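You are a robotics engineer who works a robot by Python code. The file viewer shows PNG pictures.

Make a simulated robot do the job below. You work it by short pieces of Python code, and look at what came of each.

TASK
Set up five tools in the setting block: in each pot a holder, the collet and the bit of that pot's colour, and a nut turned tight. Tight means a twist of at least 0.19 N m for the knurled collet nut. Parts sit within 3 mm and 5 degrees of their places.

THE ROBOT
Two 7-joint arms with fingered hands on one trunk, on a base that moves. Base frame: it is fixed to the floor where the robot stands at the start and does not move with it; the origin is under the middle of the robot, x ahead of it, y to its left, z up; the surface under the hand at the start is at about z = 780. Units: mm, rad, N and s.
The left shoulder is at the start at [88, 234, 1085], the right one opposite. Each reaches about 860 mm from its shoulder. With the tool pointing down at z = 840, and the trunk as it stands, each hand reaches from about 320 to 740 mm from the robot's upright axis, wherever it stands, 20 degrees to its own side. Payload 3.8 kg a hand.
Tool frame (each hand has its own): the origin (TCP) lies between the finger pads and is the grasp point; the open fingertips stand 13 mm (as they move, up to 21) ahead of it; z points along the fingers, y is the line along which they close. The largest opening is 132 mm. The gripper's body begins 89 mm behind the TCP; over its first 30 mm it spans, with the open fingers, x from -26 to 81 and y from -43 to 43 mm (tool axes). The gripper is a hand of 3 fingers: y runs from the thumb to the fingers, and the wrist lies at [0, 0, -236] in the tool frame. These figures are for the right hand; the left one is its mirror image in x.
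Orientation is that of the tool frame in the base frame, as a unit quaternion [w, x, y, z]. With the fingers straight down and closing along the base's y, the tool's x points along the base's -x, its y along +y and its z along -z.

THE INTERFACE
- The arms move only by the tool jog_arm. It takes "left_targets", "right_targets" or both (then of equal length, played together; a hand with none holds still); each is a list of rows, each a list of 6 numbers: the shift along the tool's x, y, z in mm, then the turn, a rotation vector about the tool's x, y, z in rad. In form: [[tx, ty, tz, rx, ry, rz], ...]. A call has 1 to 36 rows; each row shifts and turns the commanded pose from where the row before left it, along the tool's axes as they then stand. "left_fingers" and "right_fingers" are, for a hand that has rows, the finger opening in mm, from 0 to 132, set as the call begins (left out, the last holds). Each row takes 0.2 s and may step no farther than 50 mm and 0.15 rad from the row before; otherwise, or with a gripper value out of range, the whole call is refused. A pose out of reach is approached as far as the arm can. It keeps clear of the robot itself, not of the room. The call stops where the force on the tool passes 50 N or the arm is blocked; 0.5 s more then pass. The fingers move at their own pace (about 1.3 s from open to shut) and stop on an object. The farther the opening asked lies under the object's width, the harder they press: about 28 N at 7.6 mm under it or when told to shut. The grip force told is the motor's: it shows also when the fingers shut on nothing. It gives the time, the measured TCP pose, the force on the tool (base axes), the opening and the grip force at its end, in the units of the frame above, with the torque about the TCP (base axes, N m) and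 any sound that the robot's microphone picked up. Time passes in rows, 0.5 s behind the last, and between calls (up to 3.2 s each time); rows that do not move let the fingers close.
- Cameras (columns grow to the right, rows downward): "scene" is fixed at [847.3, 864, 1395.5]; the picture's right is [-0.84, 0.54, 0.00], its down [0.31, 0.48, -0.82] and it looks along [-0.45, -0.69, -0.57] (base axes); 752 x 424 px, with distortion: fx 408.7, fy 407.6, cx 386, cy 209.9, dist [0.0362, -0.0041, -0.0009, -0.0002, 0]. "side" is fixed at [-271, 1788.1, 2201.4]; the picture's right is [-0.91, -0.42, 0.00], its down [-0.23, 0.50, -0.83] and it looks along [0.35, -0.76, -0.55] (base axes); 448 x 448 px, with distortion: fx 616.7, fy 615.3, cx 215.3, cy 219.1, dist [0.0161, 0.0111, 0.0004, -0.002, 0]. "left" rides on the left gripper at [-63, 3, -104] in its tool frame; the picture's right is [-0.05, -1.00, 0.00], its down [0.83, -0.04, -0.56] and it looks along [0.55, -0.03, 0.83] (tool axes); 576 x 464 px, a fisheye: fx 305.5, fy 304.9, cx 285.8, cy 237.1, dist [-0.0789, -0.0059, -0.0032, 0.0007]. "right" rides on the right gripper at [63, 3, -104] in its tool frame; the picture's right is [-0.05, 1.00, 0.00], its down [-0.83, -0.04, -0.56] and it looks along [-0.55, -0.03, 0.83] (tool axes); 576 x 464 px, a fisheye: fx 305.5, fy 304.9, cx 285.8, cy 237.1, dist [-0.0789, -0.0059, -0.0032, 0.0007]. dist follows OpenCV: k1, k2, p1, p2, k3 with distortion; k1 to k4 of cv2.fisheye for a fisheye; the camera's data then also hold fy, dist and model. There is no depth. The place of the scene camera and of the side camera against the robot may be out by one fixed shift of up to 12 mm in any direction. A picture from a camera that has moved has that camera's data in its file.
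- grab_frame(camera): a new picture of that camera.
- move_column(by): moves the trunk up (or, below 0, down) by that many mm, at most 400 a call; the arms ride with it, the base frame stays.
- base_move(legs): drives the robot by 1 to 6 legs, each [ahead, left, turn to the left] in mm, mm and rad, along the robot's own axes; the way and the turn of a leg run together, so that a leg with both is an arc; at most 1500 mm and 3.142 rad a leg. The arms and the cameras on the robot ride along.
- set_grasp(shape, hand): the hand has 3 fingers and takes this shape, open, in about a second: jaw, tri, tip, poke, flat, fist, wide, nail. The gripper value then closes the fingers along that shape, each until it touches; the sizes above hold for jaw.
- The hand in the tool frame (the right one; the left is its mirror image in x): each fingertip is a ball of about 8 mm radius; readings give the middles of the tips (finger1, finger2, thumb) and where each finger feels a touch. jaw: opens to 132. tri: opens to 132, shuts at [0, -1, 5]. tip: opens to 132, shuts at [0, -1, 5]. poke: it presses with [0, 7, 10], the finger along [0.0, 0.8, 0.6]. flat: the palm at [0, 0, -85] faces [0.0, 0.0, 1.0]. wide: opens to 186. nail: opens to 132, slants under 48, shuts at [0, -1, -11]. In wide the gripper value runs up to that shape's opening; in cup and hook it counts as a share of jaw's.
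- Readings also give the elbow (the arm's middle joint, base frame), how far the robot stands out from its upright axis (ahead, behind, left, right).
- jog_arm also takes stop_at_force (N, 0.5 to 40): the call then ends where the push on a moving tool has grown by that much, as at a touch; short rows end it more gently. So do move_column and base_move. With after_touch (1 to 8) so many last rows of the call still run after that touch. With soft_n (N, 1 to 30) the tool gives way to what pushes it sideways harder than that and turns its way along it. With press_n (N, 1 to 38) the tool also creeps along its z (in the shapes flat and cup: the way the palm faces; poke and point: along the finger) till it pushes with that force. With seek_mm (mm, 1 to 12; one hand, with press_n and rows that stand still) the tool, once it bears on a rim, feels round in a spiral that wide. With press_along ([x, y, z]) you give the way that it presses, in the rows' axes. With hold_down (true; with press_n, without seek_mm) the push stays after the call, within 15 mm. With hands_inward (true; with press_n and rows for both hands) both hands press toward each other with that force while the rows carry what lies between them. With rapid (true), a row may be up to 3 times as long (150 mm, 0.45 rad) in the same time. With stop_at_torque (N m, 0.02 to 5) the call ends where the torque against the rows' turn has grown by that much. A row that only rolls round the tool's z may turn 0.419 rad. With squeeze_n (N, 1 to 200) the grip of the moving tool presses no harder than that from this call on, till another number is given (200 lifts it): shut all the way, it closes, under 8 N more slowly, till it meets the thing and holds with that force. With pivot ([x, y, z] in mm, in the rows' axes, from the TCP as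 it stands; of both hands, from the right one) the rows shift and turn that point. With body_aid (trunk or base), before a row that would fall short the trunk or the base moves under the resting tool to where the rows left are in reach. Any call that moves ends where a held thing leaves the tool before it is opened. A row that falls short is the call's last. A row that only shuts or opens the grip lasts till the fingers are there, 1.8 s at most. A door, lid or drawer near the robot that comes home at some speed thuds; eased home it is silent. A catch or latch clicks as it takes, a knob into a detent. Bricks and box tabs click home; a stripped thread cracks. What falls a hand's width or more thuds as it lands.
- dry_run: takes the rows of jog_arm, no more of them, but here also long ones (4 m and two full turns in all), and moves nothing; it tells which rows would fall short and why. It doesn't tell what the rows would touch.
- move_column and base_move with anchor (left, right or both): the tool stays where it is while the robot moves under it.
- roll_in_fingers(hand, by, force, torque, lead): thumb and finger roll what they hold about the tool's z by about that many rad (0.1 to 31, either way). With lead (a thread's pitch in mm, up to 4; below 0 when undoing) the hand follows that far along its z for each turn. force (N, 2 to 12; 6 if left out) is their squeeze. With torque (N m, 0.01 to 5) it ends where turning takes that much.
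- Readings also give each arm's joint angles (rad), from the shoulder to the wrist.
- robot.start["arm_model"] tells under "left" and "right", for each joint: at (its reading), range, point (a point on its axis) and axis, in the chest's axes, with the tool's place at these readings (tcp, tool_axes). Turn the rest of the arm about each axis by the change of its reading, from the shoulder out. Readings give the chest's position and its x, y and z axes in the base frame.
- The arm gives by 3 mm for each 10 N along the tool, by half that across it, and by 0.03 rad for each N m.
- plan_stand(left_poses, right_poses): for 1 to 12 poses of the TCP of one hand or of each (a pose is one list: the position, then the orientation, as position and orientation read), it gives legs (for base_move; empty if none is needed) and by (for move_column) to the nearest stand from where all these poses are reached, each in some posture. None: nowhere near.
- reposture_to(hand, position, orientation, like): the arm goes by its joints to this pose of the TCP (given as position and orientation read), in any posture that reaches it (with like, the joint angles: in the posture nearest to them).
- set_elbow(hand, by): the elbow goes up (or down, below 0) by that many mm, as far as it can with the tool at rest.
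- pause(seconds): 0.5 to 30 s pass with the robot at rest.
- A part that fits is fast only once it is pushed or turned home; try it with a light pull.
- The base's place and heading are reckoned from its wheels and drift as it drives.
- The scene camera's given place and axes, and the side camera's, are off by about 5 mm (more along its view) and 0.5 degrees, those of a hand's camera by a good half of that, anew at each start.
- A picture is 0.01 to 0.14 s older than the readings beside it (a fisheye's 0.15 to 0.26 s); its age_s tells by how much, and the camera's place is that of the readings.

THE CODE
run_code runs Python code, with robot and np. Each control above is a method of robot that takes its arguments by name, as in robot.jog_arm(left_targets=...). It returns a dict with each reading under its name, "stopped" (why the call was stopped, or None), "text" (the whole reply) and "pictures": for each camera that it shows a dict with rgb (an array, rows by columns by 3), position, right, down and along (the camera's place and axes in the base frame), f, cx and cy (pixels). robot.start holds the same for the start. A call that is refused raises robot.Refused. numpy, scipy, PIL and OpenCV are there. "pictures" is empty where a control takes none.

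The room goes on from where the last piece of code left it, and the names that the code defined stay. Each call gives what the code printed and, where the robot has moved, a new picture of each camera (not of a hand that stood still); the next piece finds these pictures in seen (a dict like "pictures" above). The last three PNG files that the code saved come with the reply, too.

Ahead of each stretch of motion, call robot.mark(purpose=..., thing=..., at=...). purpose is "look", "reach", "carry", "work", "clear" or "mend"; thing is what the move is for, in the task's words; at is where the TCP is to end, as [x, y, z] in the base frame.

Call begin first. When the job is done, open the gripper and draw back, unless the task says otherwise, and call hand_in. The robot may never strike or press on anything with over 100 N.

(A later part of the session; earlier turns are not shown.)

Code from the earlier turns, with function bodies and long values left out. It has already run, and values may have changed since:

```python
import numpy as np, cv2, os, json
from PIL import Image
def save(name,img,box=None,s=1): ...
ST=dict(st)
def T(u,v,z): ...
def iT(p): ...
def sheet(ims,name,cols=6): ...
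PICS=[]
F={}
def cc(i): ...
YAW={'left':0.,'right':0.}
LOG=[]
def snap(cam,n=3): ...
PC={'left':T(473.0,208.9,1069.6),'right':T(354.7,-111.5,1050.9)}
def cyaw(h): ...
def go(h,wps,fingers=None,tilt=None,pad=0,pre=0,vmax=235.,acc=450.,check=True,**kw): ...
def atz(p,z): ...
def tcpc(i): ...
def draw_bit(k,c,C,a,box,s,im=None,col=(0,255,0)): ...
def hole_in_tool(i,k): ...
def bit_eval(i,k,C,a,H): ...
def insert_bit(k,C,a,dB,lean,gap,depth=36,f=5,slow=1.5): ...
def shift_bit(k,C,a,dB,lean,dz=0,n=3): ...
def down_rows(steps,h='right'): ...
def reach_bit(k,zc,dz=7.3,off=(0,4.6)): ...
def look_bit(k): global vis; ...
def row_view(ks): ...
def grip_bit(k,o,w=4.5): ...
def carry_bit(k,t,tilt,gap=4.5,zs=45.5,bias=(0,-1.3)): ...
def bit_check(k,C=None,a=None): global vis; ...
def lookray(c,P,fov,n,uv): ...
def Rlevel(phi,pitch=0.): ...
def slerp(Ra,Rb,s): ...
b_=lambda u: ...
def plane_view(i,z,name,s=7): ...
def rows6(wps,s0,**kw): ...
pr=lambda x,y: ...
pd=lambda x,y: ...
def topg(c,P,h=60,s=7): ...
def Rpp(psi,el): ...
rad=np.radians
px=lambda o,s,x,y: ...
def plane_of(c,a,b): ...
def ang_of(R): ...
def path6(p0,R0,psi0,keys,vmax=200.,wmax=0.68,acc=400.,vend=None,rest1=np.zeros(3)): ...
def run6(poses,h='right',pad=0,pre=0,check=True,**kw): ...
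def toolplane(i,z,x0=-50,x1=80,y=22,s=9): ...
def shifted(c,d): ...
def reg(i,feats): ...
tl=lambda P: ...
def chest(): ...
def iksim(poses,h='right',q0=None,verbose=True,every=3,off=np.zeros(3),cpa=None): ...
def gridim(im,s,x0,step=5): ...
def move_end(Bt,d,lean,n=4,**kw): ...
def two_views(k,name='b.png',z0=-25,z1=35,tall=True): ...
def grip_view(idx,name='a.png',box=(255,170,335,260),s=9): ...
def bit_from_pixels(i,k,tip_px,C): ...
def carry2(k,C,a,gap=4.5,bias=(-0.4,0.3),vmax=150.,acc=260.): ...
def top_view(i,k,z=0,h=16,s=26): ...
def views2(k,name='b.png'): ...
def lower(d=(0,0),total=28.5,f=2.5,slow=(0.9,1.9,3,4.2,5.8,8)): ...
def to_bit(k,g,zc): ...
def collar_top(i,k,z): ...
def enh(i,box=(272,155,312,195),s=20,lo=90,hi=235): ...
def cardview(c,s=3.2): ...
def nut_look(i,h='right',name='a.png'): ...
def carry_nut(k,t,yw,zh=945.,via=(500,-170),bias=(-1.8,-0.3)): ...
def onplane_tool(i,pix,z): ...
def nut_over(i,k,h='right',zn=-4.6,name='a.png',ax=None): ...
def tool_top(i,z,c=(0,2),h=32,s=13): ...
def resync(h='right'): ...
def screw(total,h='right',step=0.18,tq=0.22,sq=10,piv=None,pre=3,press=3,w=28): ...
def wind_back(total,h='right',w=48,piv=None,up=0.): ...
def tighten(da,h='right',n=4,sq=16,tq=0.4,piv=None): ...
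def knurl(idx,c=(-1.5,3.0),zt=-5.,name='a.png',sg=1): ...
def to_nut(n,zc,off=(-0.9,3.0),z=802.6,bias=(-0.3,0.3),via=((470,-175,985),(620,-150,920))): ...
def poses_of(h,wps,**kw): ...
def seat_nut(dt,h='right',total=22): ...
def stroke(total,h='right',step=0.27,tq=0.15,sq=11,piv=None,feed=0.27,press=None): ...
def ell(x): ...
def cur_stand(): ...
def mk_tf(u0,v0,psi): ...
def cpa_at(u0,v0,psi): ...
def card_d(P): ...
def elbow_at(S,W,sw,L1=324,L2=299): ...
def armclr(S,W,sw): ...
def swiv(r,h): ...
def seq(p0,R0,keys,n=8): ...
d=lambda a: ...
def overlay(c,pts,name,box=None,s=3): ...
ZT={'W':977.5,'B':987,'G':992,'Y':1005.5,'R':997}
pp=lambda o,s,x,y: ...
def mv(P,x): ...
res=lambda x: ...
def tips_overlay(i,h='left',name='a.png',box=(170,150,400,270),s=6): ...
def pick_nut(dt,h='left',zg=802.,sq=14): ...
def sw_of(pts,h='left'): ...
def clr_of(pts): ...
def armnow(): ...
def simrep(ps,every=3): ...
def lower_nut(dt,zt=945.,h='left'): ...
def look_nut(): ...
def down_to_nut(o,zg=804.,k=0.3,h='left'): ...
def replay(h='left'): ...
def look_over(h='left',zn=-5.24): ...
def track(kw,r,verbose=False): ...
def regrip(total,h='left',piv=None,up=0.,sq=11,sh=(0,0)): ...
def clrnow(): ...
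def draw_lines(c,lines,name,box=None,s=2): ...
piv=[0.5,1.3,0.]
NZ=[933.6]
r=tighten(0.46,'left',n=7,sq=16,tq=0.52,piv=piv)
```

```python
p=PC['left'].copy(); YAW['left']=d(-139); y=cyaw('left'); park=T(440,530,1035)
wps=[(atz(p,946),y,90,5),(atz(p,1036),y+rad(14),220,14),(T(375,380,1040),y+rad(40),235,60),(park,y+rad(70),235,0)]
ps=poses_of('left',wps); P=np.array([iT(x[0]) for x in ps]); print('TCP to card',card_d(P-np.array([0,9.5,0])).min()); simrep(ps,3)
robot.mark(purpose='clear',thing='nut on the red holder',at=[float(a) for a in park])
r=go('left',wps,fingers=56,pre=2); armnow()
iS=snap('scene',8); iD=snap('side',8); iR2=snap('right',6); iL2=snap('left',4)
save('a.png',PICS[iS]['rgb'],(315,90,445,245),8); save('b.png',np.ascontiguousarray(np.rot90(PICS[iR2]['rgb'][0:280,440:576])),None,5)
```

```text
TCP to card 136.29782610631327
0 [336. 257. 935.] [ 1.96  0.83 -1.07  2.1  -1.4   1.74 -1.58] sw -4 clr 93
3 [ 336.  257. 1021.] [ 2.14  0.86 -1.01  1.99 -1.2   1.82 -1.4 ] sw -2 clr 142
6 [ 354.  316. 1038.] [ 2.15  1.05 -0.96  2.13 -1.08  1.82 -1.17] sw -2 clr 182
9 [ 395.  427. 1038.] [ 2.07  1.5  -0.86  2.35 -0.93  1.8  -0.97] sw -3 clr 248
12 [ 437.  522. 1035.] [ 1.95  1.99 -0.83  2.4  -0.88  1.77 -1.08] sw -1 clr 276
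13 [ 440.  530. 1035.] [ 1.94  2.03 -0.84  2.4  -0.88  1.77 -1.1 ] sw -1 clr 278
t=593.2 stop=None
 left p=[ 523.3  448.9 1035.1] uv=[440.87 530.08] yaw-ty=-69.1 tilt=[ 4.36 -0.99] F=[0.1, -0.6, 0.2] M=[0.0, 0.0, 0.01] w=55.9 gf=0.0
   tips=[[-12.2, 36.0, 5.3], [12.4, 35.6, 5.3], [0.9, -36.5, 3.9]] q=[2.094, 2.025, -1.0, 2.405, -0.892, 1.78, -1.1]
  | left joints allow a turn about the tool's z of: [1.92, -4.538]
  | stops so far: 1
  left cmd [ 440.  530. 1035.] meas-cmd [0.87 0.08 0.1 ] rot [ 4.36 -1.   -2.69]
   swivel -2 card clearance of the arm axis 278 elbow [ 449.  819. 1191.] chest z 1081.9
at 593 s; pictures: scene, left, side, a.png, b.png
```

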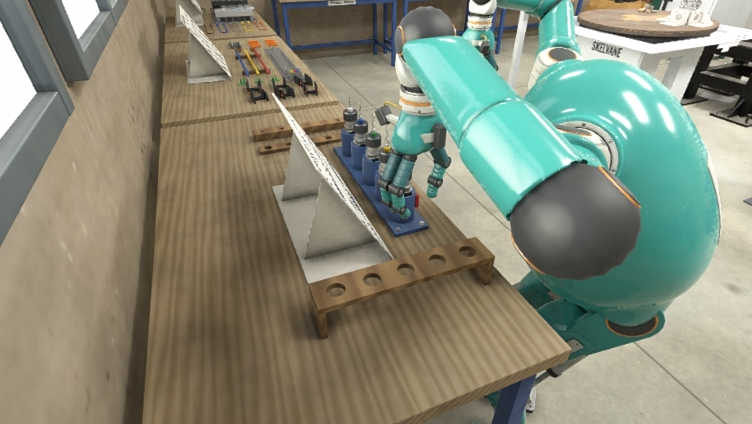

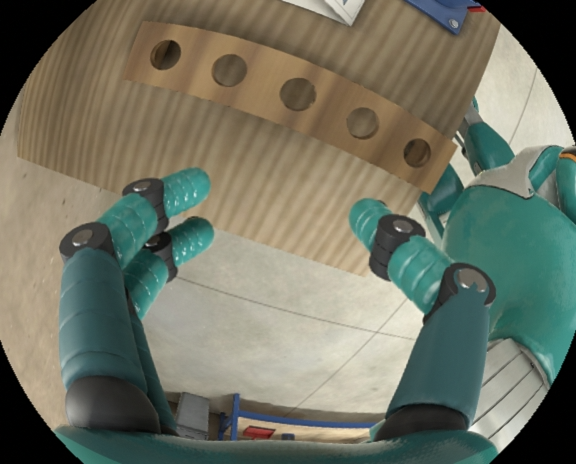

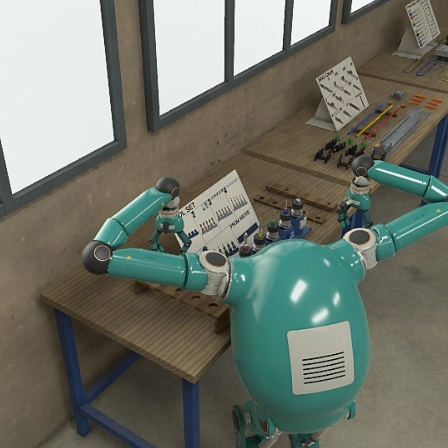

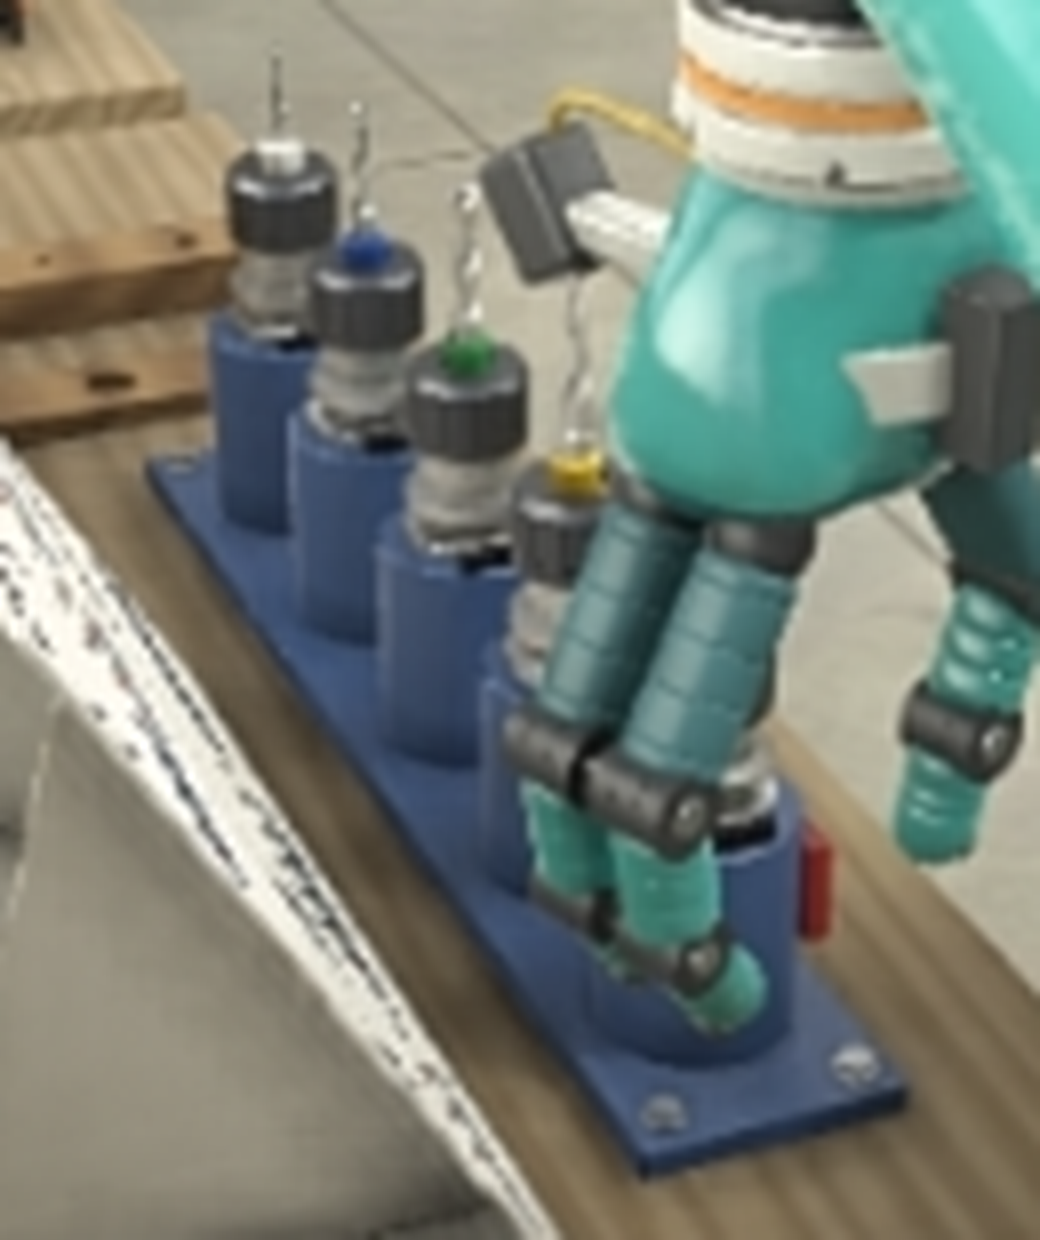

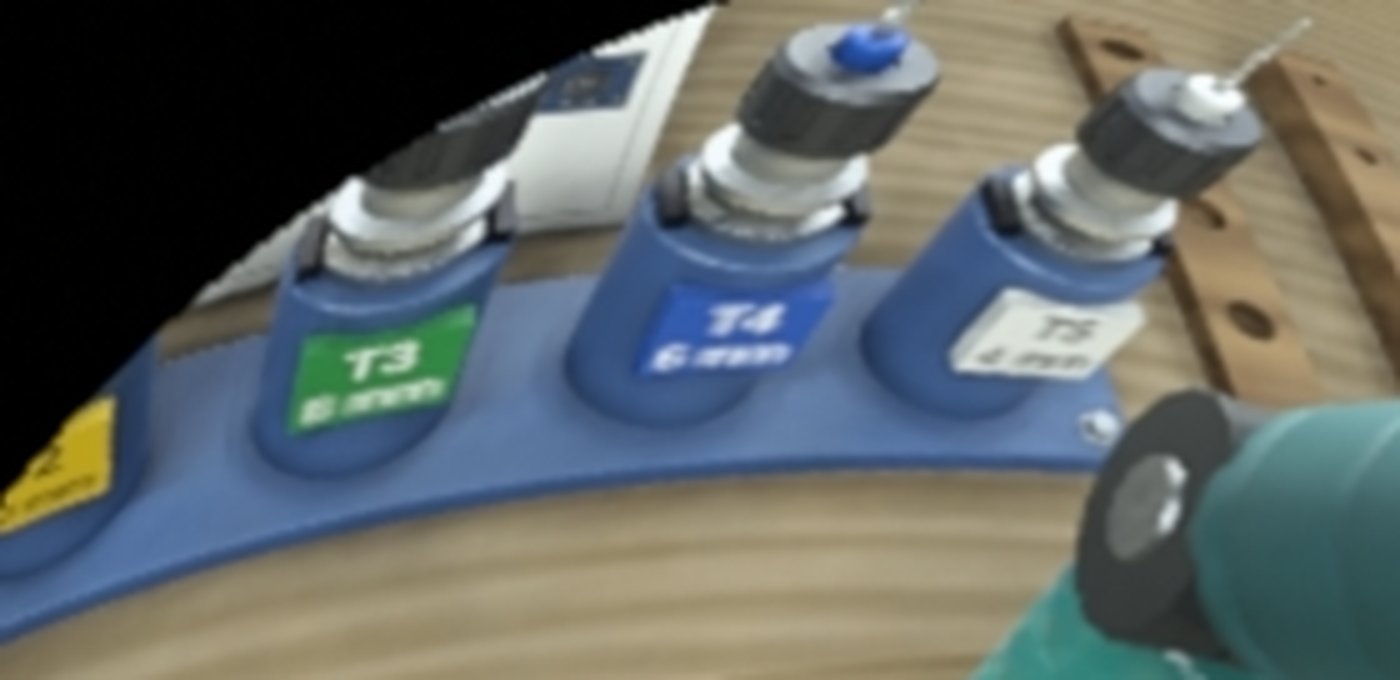

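```python
def crop(i,box,s): 
    im=Image.fromarray(PICS[i]['rgb']).crop(box); return np.array(im.resize((im.width*s,im.height*s),Image.LANCZOS))
sheet([crop(148,(230,185,320,275),8),crop(iD,(230,185,320,275),8)],'a.png',2)
first=min(j for j in range(len(PICS)) if PICS[j]['cam']=='scene'); print(first)
sheet([crop(first,(140,60,580,424),2),crop(iS,(140,60,580,424),2)],'b.png',2)
pts=[atz(F['k'+k],z) for k in 'WBGYR' for z in (930,939.6,ZT[k])]
overlay(cc(iS),pts,'c.png',(330,90,425,190),10)
print([ (round(r['time_s']),l) for kw,r in LOG if r['time_s']>280 for l in r['text'].split('\n') if any(w in l for w in('heard','crack','thud','sound'))])
print(ST['left_grip_width'],ST['right_grip_width'],ST['left_contact_force'],ST['right_contact_force'])
```

```text
2
[]
55.9 55.9 [0.1, -0.6, 0.2] [-0.1, 0.5, -0.7]
at 593 s; pictures: a.png, b.png, c.png
```

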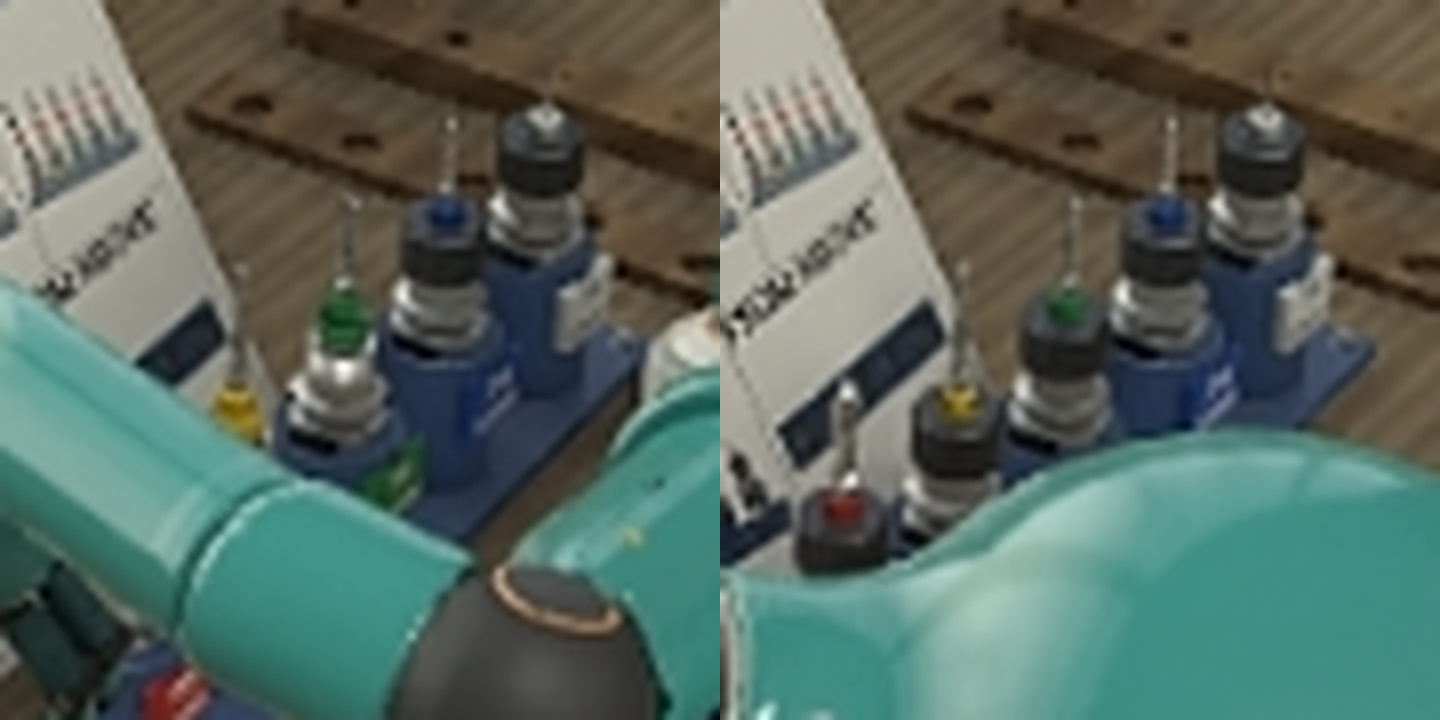

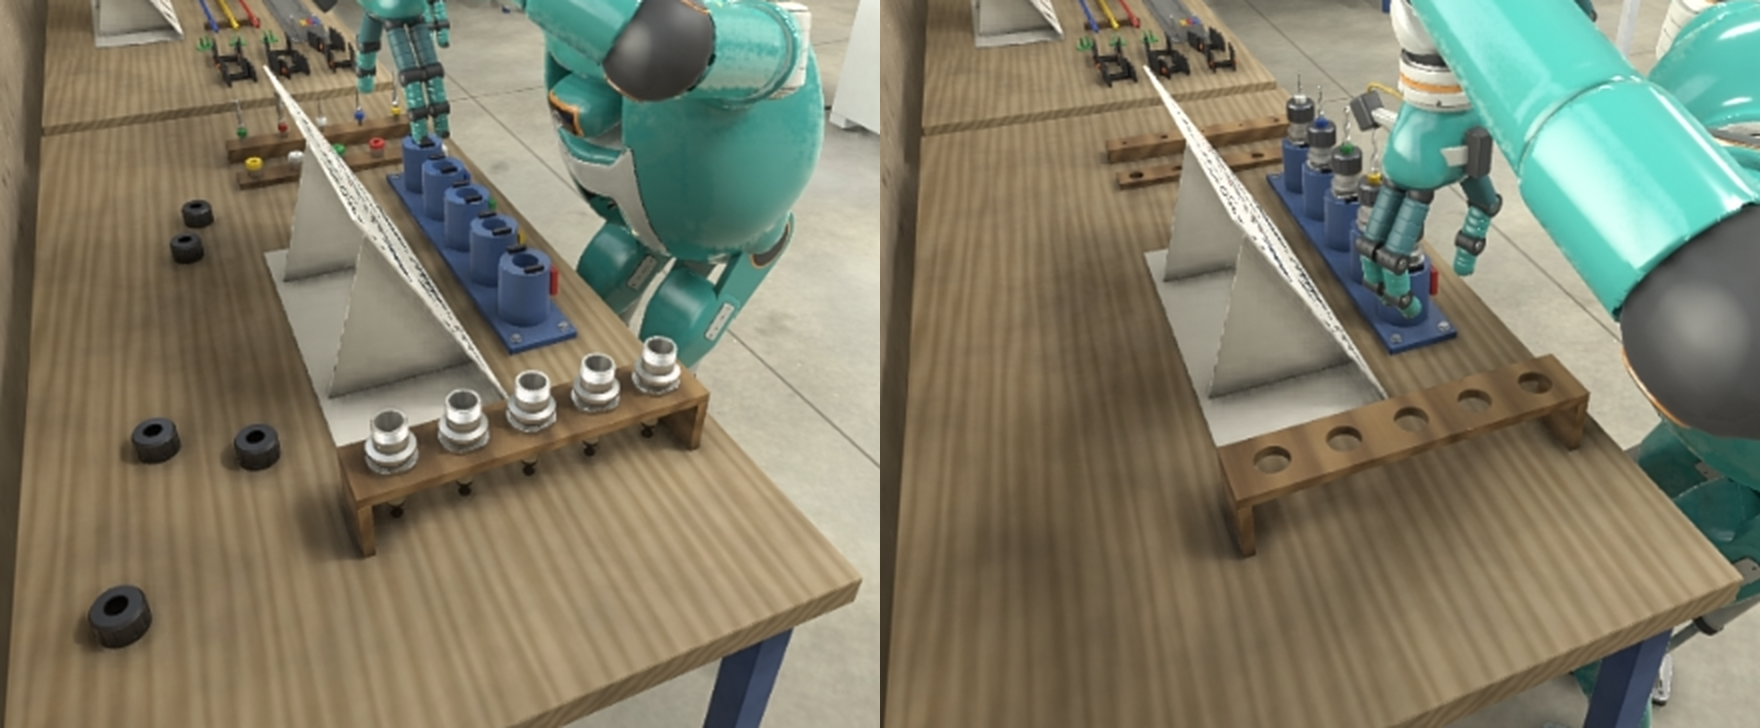

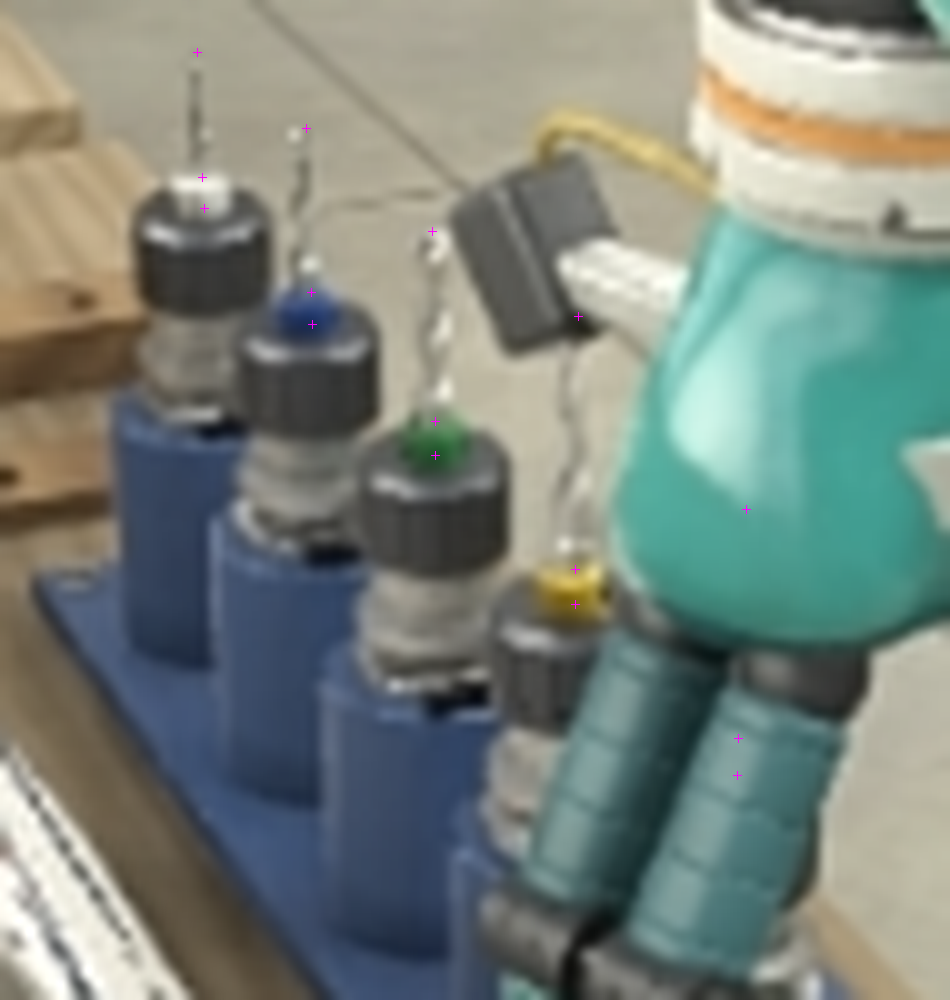

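Request:
hand_in()

```text
Handed in.
```

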